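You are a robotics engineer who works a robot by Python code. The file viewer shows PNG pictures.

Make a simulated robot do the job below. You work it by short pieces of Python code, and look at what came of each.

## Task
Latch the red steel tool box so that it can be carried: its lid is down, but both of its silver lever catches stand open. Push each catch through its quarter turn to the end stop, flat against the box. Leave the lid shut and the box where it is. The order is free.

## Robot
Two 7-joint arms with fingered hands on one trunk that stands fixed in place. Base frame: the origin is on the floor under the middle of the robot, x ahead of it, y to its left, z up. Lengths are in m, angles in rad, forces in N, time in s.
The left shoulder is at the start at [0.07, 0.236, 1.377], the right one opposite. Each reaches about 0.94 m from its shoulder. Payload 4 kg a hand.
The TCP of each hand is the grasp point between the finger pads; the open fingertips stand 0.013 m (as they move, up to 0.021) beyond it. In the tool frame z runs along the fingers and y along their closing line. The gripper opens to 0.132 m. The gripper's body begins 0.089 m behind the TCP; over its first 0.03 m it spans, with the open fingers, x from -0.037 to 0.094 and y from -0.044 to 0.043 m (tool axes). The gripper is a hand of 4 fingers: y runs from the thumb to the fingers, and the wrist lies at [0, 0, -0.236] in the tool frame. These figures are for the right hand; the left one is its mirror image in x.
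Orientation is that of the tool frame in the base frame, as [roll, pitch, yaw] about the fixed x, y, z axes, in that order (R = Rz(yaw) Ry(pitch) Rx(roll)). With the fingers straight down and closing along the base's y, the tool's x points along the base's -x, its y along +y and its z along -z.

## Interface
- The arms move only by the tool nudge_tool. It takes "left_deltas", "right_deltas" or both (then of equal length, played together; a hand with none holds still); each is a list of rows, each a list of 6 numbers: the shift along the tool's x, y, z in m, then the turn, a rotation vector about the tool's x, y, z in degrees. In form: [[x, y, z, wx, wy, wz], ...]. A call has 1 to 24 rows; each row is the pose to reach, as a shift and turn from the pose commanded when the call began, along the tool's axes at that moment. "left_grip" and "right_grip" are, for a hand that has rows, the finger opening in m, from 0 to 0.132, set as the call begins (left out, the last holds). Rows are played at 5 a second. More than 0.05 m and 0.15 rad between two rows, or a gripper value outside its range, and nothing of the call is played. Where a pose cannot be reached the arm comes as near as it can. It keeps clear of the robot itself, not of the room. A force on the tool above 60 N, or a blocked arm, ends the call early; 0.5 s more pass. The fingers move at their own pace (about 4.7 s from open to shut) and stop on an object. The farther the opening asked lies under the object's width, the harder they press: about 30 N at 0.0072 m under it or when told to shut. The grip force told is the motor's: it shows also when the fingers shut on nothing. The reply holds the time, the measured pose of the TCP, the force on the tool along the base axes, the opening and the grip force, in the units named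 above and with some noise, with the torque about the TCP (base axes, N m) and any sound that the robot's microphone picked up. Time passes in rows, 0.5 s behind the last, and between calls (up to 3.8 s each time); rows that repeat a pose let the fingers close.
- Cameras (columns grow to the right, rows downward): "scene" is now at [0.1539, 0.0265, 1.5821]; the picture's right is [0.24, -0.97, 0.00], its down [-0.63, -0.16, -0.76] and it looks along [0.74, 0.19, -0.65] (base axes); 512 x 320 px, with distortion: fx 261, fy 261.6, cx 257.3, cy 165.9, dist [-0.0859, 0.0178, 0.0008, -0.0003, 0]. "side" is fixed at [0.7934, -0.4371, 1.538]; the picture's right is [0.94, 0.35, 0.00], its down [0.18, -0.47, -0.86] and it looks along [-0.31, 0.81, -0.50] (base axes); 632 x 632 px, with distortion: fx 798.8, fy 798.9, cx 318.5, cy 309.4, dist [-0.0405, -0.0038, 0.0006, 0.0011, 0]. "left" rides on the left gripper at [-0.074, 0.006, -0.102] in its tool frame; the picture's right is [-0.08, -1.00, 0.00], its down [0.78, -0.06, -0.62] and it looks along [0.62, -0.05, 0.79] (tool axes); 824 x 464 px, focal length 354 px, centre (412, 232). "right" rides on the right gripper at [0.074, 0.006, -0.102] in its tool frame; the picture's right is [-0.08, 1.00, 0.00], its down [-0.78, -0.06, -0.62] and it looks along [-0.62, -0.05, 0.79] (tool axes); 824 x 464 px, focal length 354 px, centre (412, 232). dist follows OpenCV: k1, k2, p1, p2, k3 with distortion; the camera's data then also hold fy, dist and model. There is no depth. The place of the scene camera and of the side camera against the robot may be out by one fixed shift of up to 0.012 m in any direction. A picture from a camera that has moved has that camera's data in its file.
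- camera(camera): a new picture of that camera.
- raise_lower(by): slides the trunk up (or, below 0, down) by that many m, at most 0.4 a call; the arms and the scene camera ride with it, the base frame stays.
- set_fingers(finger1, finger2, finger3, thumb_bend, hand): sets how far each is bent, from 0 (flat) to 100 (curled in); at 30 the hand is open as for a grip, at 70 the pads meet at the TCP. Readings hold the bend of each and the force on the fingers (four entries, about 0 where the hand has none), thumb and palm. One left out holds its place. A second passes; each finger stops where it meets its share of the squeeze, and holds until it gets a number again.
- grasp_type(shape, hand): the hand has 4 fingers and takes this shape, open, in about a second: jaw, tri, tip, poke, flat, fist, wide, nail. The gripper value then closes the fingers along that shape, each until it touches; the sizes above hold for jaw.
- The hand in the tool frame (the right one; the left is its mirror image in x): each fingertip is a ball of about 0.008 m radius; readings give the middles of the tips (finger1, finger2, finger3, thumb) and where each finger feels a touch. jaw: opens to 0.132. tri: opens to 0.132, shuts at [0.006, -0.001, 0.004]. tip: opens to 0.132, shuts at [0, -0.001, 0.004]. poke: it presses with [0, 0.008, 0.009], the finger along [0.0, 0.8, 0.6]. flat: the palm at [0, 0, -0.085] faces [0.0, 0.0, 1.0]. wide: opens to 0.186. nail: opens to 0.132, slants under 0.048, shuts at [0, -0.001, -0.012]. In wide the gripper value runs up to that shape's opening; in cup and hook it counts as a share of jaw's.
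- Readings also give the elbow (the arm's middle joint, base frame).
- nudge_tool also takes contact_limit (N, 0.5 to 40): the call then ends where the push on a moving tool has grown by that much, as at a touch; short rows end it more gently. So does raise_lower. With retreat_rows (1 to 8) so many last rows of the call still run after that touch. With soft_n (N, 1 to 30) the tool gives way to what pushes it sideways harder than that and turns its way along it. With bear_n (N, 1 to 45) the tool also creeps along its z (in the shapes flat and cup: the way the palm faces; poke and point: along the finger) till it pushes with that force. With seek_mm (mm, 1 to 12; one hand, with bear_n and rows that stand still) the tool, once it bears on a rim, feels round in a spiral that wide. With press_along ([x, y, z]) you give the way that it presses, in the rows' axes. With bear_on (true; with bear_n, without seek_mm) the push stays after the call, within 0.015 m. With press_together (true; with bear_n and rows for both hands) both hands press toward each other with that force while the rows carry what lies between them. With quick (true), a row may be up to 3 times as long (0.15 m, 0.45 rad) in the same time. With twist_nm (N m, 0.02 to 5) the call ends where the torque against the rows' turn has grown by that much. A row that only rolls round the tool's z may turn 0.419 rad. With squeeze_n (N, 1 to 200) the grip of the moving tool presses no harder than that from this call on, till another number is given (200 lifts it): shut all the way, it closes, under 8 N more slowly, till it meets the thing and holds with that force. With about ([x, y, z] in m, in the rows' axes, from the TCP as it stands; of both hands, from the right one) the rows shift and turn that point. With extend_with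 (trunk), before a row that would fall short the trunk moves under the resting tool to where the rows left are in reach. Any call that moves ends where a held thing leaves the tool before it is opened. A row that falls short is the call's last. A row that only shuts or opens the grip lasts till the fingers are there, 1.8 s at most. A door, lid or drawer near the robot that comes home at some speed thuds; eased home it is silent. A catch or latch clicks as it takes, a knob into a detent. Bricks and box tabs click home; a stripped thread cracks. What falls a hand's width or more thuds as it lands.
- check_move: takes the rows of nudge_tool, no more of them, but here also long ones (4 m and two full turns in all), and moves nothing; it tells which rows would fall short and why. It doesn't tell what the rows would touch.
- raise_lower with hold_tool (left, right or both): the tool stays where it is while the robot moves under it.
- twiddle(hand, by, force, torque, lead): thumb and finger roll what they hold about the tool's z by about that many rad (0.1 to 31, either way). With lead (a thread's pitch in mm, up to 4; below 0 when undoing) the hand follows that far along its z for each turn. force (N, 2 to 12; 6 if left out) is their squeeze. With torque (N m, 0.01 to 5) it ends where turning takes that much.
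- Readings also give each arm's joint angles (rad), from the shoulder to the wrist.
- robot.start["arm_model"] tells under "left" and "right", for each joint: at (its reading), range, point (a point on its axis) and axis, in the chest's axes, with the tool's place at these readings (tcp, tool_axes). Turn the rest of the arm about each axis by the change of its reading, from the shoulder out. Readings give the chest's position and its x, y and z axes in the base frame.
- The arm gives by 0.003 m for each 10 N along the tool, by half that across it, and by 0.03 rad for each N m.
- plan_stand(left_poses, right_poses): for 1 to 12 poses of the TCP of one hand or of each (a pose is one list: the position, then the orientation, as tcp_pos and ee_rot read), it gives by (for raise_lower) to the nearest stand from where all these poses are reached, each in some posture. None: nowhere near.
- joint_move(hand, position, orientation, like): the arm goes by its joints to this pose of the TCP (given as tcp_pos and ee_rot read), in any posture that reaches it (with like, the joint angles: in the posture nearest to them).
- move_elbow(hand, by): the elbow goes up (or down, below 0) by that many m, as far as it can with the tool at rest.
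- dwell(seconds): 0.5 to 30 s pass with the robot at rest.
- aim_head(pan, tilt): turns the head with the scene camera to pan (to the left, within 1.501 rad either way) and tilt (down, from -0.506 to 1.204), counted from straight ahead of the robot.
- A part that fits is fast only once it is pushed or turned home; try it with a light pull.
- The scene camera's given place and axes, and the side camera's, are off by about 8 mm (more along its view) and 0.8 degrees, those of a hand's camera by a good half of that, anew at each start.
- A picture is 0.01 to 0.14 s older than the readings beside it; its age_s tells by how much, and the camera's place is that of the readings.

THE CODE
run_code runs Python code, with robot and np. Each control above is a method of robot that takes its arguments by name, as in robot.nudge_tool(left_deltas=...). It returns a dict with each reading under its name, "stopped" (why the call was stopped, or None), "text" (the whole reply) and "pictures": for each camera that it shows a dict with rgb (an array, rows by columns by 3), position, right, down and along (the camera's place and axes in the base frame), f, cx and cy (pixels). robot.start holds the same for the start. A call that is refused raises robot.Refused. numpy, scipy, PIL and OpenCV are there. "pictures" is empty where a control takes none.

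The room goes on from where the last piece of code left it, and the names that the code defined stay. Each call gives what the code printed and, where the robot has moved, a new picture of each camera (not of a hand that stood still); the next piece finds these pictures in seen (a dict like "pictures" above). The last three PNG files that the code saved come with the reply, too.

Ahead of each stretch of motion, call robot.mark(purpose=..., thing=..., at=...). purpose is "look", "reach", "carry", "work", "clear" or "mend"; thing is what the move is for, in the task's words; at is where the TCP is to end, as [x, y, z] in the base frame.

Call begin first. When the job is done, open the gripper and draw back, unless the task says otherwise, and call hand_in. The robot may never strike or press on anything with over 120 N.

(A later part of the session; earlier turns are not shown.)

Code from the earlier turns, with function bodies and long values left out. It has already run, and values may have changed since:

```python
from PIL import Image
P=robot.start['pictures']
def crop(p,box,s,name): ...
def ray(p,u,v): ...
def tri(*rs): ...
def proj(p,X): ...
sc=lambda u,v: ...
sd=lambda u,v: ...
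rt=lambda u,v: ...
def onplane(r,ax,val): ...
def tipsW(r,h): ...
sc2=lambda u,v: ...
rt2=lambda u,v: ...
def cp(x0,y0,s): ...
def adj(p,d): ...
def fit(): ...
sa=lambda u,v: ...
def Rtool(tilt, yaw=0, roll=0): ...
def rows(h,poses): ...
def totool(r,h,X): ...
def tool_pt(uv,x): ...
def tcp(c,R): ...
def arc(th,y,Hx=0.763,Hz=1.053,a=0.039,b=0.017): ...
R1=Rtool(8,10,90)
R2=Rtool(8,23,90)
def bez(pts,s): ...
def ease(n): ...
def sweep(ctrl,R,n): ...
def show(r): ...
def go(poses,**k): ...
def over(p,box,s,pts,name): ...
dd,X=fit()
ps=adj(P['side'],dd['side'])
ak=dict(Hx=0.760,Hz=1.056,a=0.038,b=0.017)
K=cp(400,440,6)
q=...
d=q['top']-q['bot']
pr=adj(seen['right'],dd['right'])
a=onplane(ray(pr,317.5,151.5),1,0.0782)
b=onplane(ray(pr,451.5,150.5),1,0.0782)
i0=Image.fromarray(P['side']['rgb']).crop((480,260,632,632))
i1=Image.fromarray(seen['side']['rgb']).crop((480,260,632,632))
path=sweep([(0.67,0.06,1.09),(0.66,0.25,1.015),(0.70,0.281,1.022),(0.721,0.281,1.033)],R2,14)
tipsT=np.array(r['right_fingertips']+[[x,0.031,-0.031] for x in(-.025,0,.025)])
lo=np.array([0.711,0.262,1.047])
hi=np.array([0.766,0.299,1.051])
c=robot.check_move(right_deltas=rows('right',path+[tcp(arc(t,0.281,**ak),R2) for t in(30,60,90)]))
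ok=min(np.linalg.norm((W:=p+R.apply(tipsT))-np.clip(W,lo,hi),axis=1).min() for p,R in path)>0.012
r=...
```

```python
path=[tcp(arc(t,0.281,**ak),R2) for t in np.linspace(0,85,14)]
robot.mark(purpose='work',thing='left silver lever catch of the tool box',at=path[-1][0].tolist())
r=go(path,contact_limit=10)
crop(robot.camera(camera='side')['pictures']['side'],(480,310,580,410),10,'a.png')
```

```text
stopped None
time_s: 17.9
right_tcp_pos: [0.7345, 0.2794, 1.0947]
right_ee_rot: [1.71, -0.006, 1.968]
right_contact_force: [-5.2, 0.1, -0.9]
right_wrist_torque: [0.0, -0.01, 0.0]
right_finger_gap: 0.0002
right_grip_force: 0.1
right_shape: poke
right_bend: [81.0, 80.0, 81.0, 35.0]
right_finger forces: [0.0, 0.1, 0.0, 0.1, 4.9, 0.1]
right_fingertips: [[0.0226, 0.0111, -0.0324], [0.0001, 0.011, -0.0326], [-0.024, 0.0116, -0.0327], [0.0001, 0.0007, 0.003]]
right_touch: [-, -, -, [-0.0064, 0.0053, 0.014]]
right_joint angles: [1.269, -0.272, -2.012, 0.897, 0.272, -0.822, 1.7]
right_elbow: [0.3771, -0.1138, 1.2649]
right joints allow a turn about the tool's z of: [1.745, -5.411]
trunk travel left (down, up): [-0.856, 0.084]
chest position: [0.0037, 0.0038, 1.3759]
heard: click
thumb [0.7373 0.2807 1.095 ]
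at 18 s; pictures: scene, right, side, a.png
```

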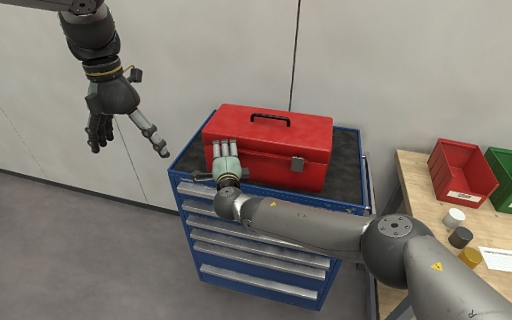

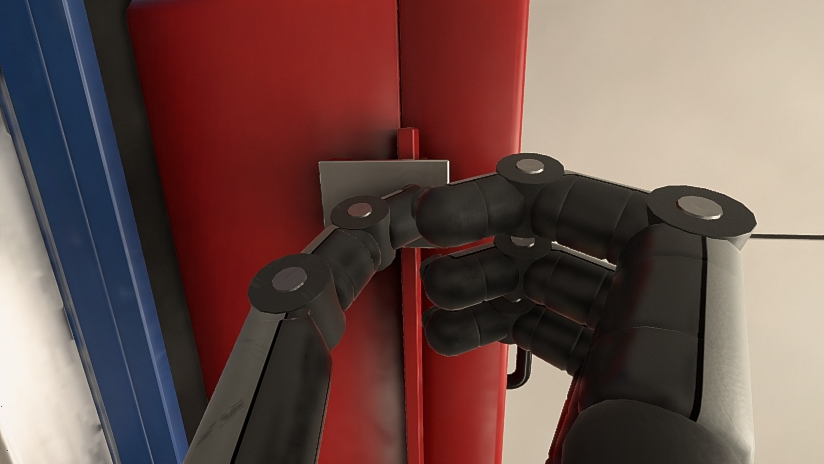

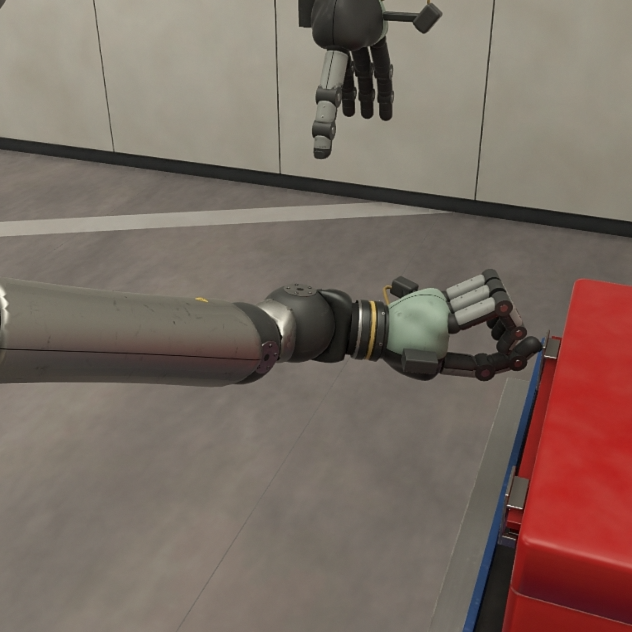

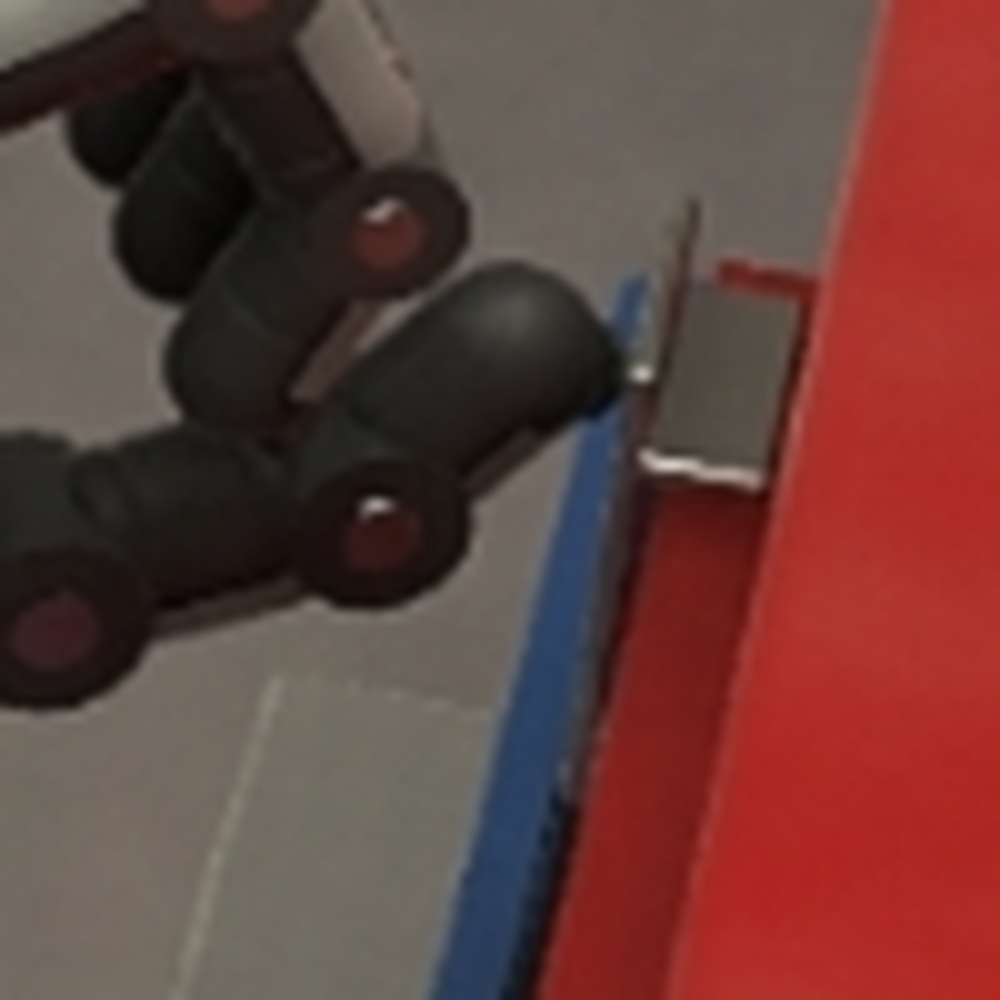

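```python
K=cp(480,310,10)
q={n:onplane(ray(ps,*K(*uv)),1,0.263) for n,uv in dict(top=(641,373),bot=(568,795)).items()}
print(q);d=q['top']-q['bot'];print('angle',np.degrees(np.arctan2(d[2],-d[0])))
pr=adj(seen['right'],dd['right'])
a=onplane(ray(pr,318.5,161.5),1,0.299);b=onplane(ray(pr,448,160.5),1,0.299);print(a,b,np.degrees(np.arctan2((b-a)[2],-(b-a)[0])))
back=sweep([(0.66,0.26,1.10),(0.58,0.13,1.13)],R2,9)
print(robot.check_move(right_deltas=rows('right',back))['text'])
```

```text
{'top': array([0.7508, 0.263 , 1.1061]), 'bot': array([0.7505, 0.263 , 1.055 ])}
angle 90.35152522984971
[0.7431 0.299  1.0584] [0.7411 0.299  1.1076] 87.60811449566371
every row is in reach
right fingertips at the last pose, as now bent (base frame): [[0.539, 0.137, 1.147], [0.548, 0.115, 1.147], [0.557, 0.094, 1.147], [0.58, 0.129, 1.132]]
at 18 s; pictures: scene, side
```

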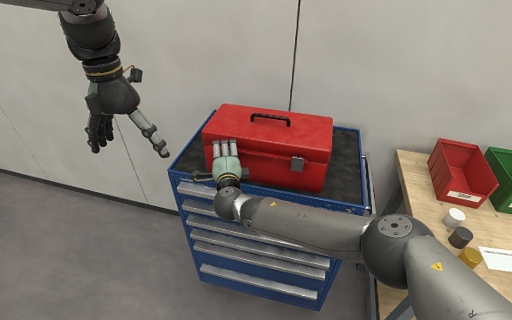

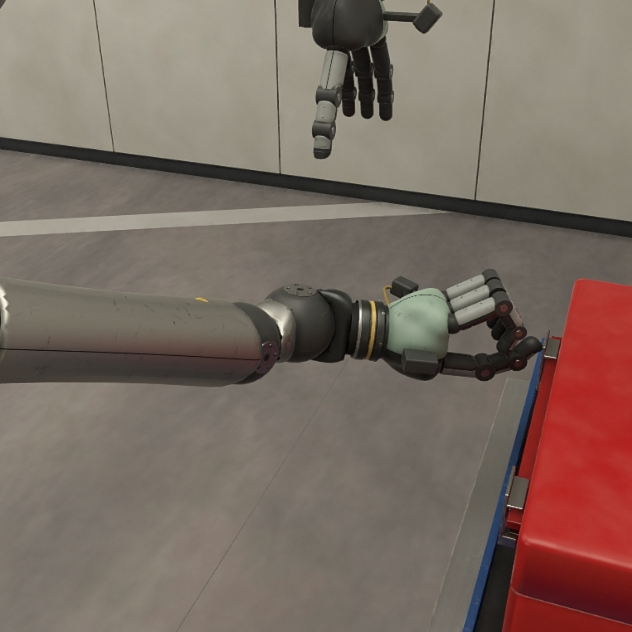

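```python
robot.mark(purpose='clear',thing='red steel tool box',at=back[-1][0].tolist())
r=go(back)
r=robot.grasp_type(shape='jaw',hand='right');show(r)
s=robot.camera(camera='side')['pictures']['side'];c=robot.camera(camera='scene')['pictures']['scene']
crop(s,(470,310,590,570),4,'a.png');crop(c,(190,90,350,210),7,'b.png');crop(s,(480,310,580,410),10,'c.png')
```

```text
stopped None
time_s: 20.4
right_tcp_pos: [0.5767, 0.1284, 1.1298]
right_ee_rot: [1.71, -0.006, 1.968]
right_contact_force: [-0.3, 0.0, 0.2]
right_wrist_torque: [0.02, 0.0, -0.03]
right_finger_gap: 0.0002
right_grip_force: 0.2
right_shape: poke
right_bend: [81.0, 80.0, 81.0, 34.0]
right_finger forces: [0.1, 0.0, 0.0, 0.0, 0.1, 0.1]
right_fingertips: [[0.0226, 0.0111, -0.0324], [0.0001, 0.011, -0.0326], [-0.024, 0.0116, -0.0327], [-0.0005, 0.0001, 0.0038]]
right_joint angles: [1.728, -0.065, -2.52, 1.906, 0.836, -1.428, 1.682]
right_elbow: [0.4159, -0.1932, 1.4082]
right joints allow a turn about the tool's z of: [3.142, -4.363]
trunk travel left (down, up): [-0.856, 0.084]
chest position: [0.0054, 0.0013, 1.3766]
thumb [0.5804 0.1294 1.1294]
stopped None
time_s: 21.2
right_tcp_pos: [0.5771, 0.128, 1.1302]
right_ee_rot: [1.709, -0.006, 1.968]
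right_contact_force: [0.2, -0.2, -0.9]
right_wrist_torque: [-0.02, -0.01, 0.0]
right_finger_gap: 0.1319
right_grip_force: 0.1
right_shape: jaw
right_bend: [30.0, 31.0, 30.0, 30.0]
right_finger forces: [0.0, 0.0, 0.0, 0.0, 0.0, 0.0]
right_fingertips: [[0.0227, 0.0729, 0.0065], [-0.0003, 0.0729, 0.006], [-0.0228, 0.0726, 0.0057], [0.0002, -0.0736, 0.0062]]
right_joint angles: [1.728, -0.065, -2.519, 1.906, 0.834, -1.428, 1.682]
right_elbow: [0.4159, -0.1932, 1.4082]
trunk travel left (down, up): [-0.856, 0.084]
chest position: [0.0054, 0.0012, 1.3766]
thumb [0.5732 0.127  1.0565]
at 21 s; pictures: scene, right, side, a.png, b.png, c.png
```

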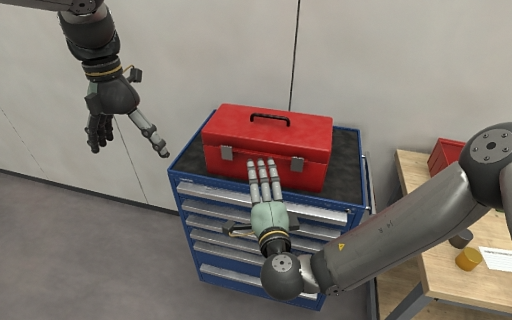

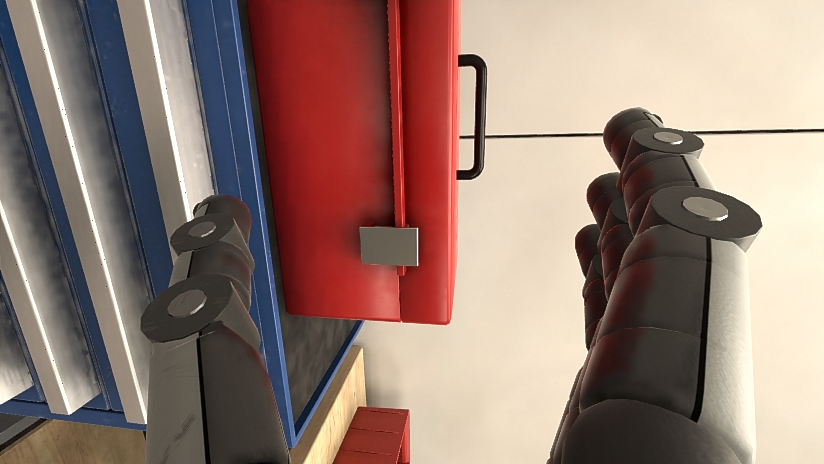

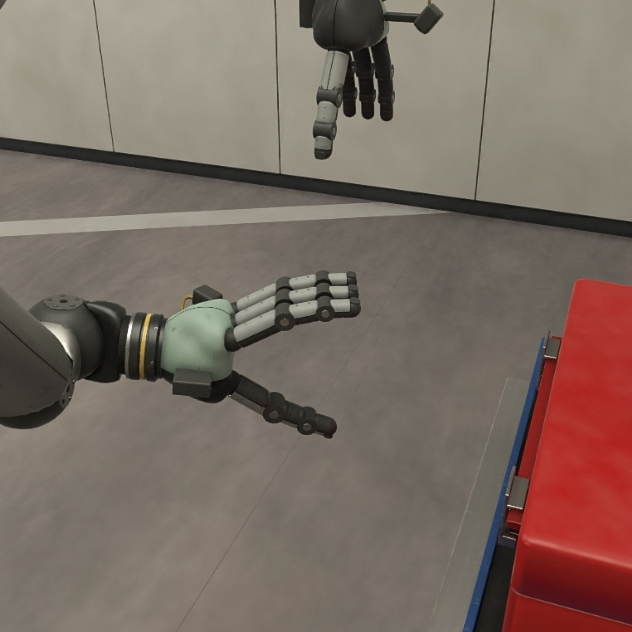

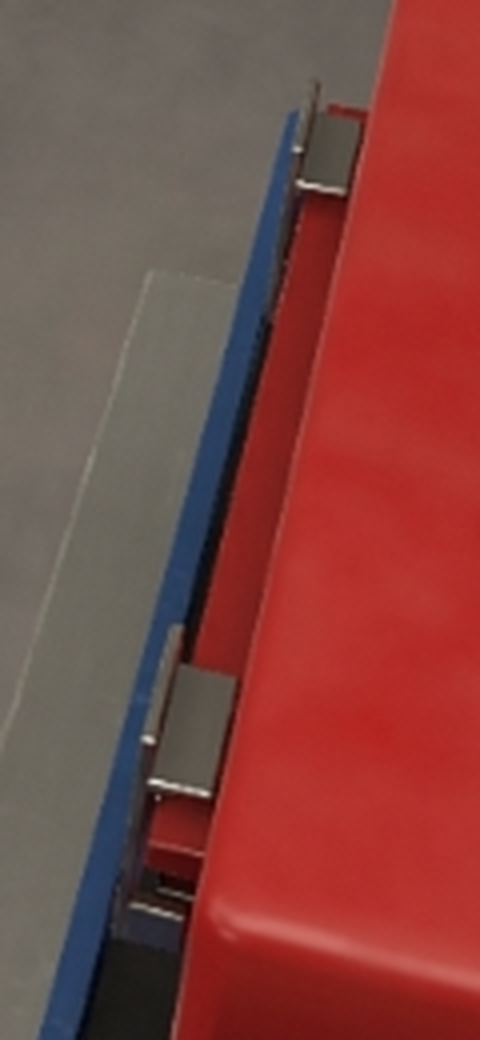

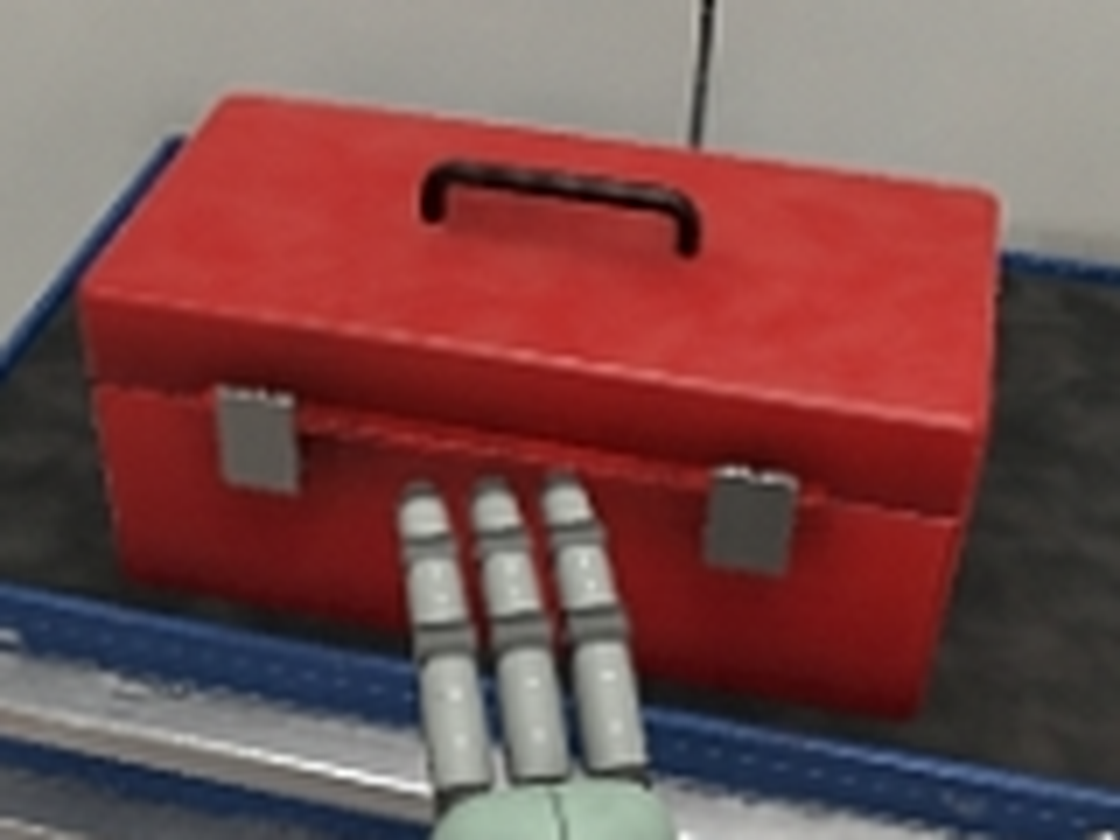

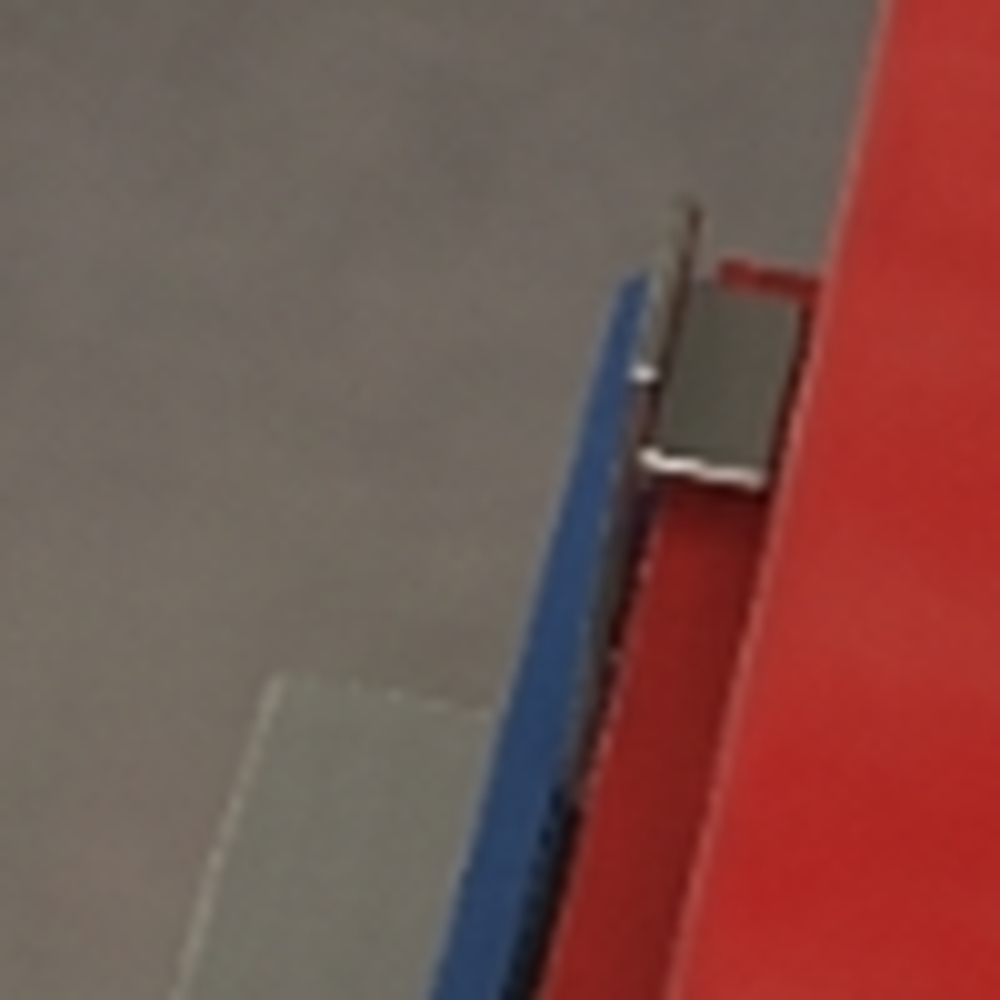

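Request:
hand_in()

```text
Handed in.
```

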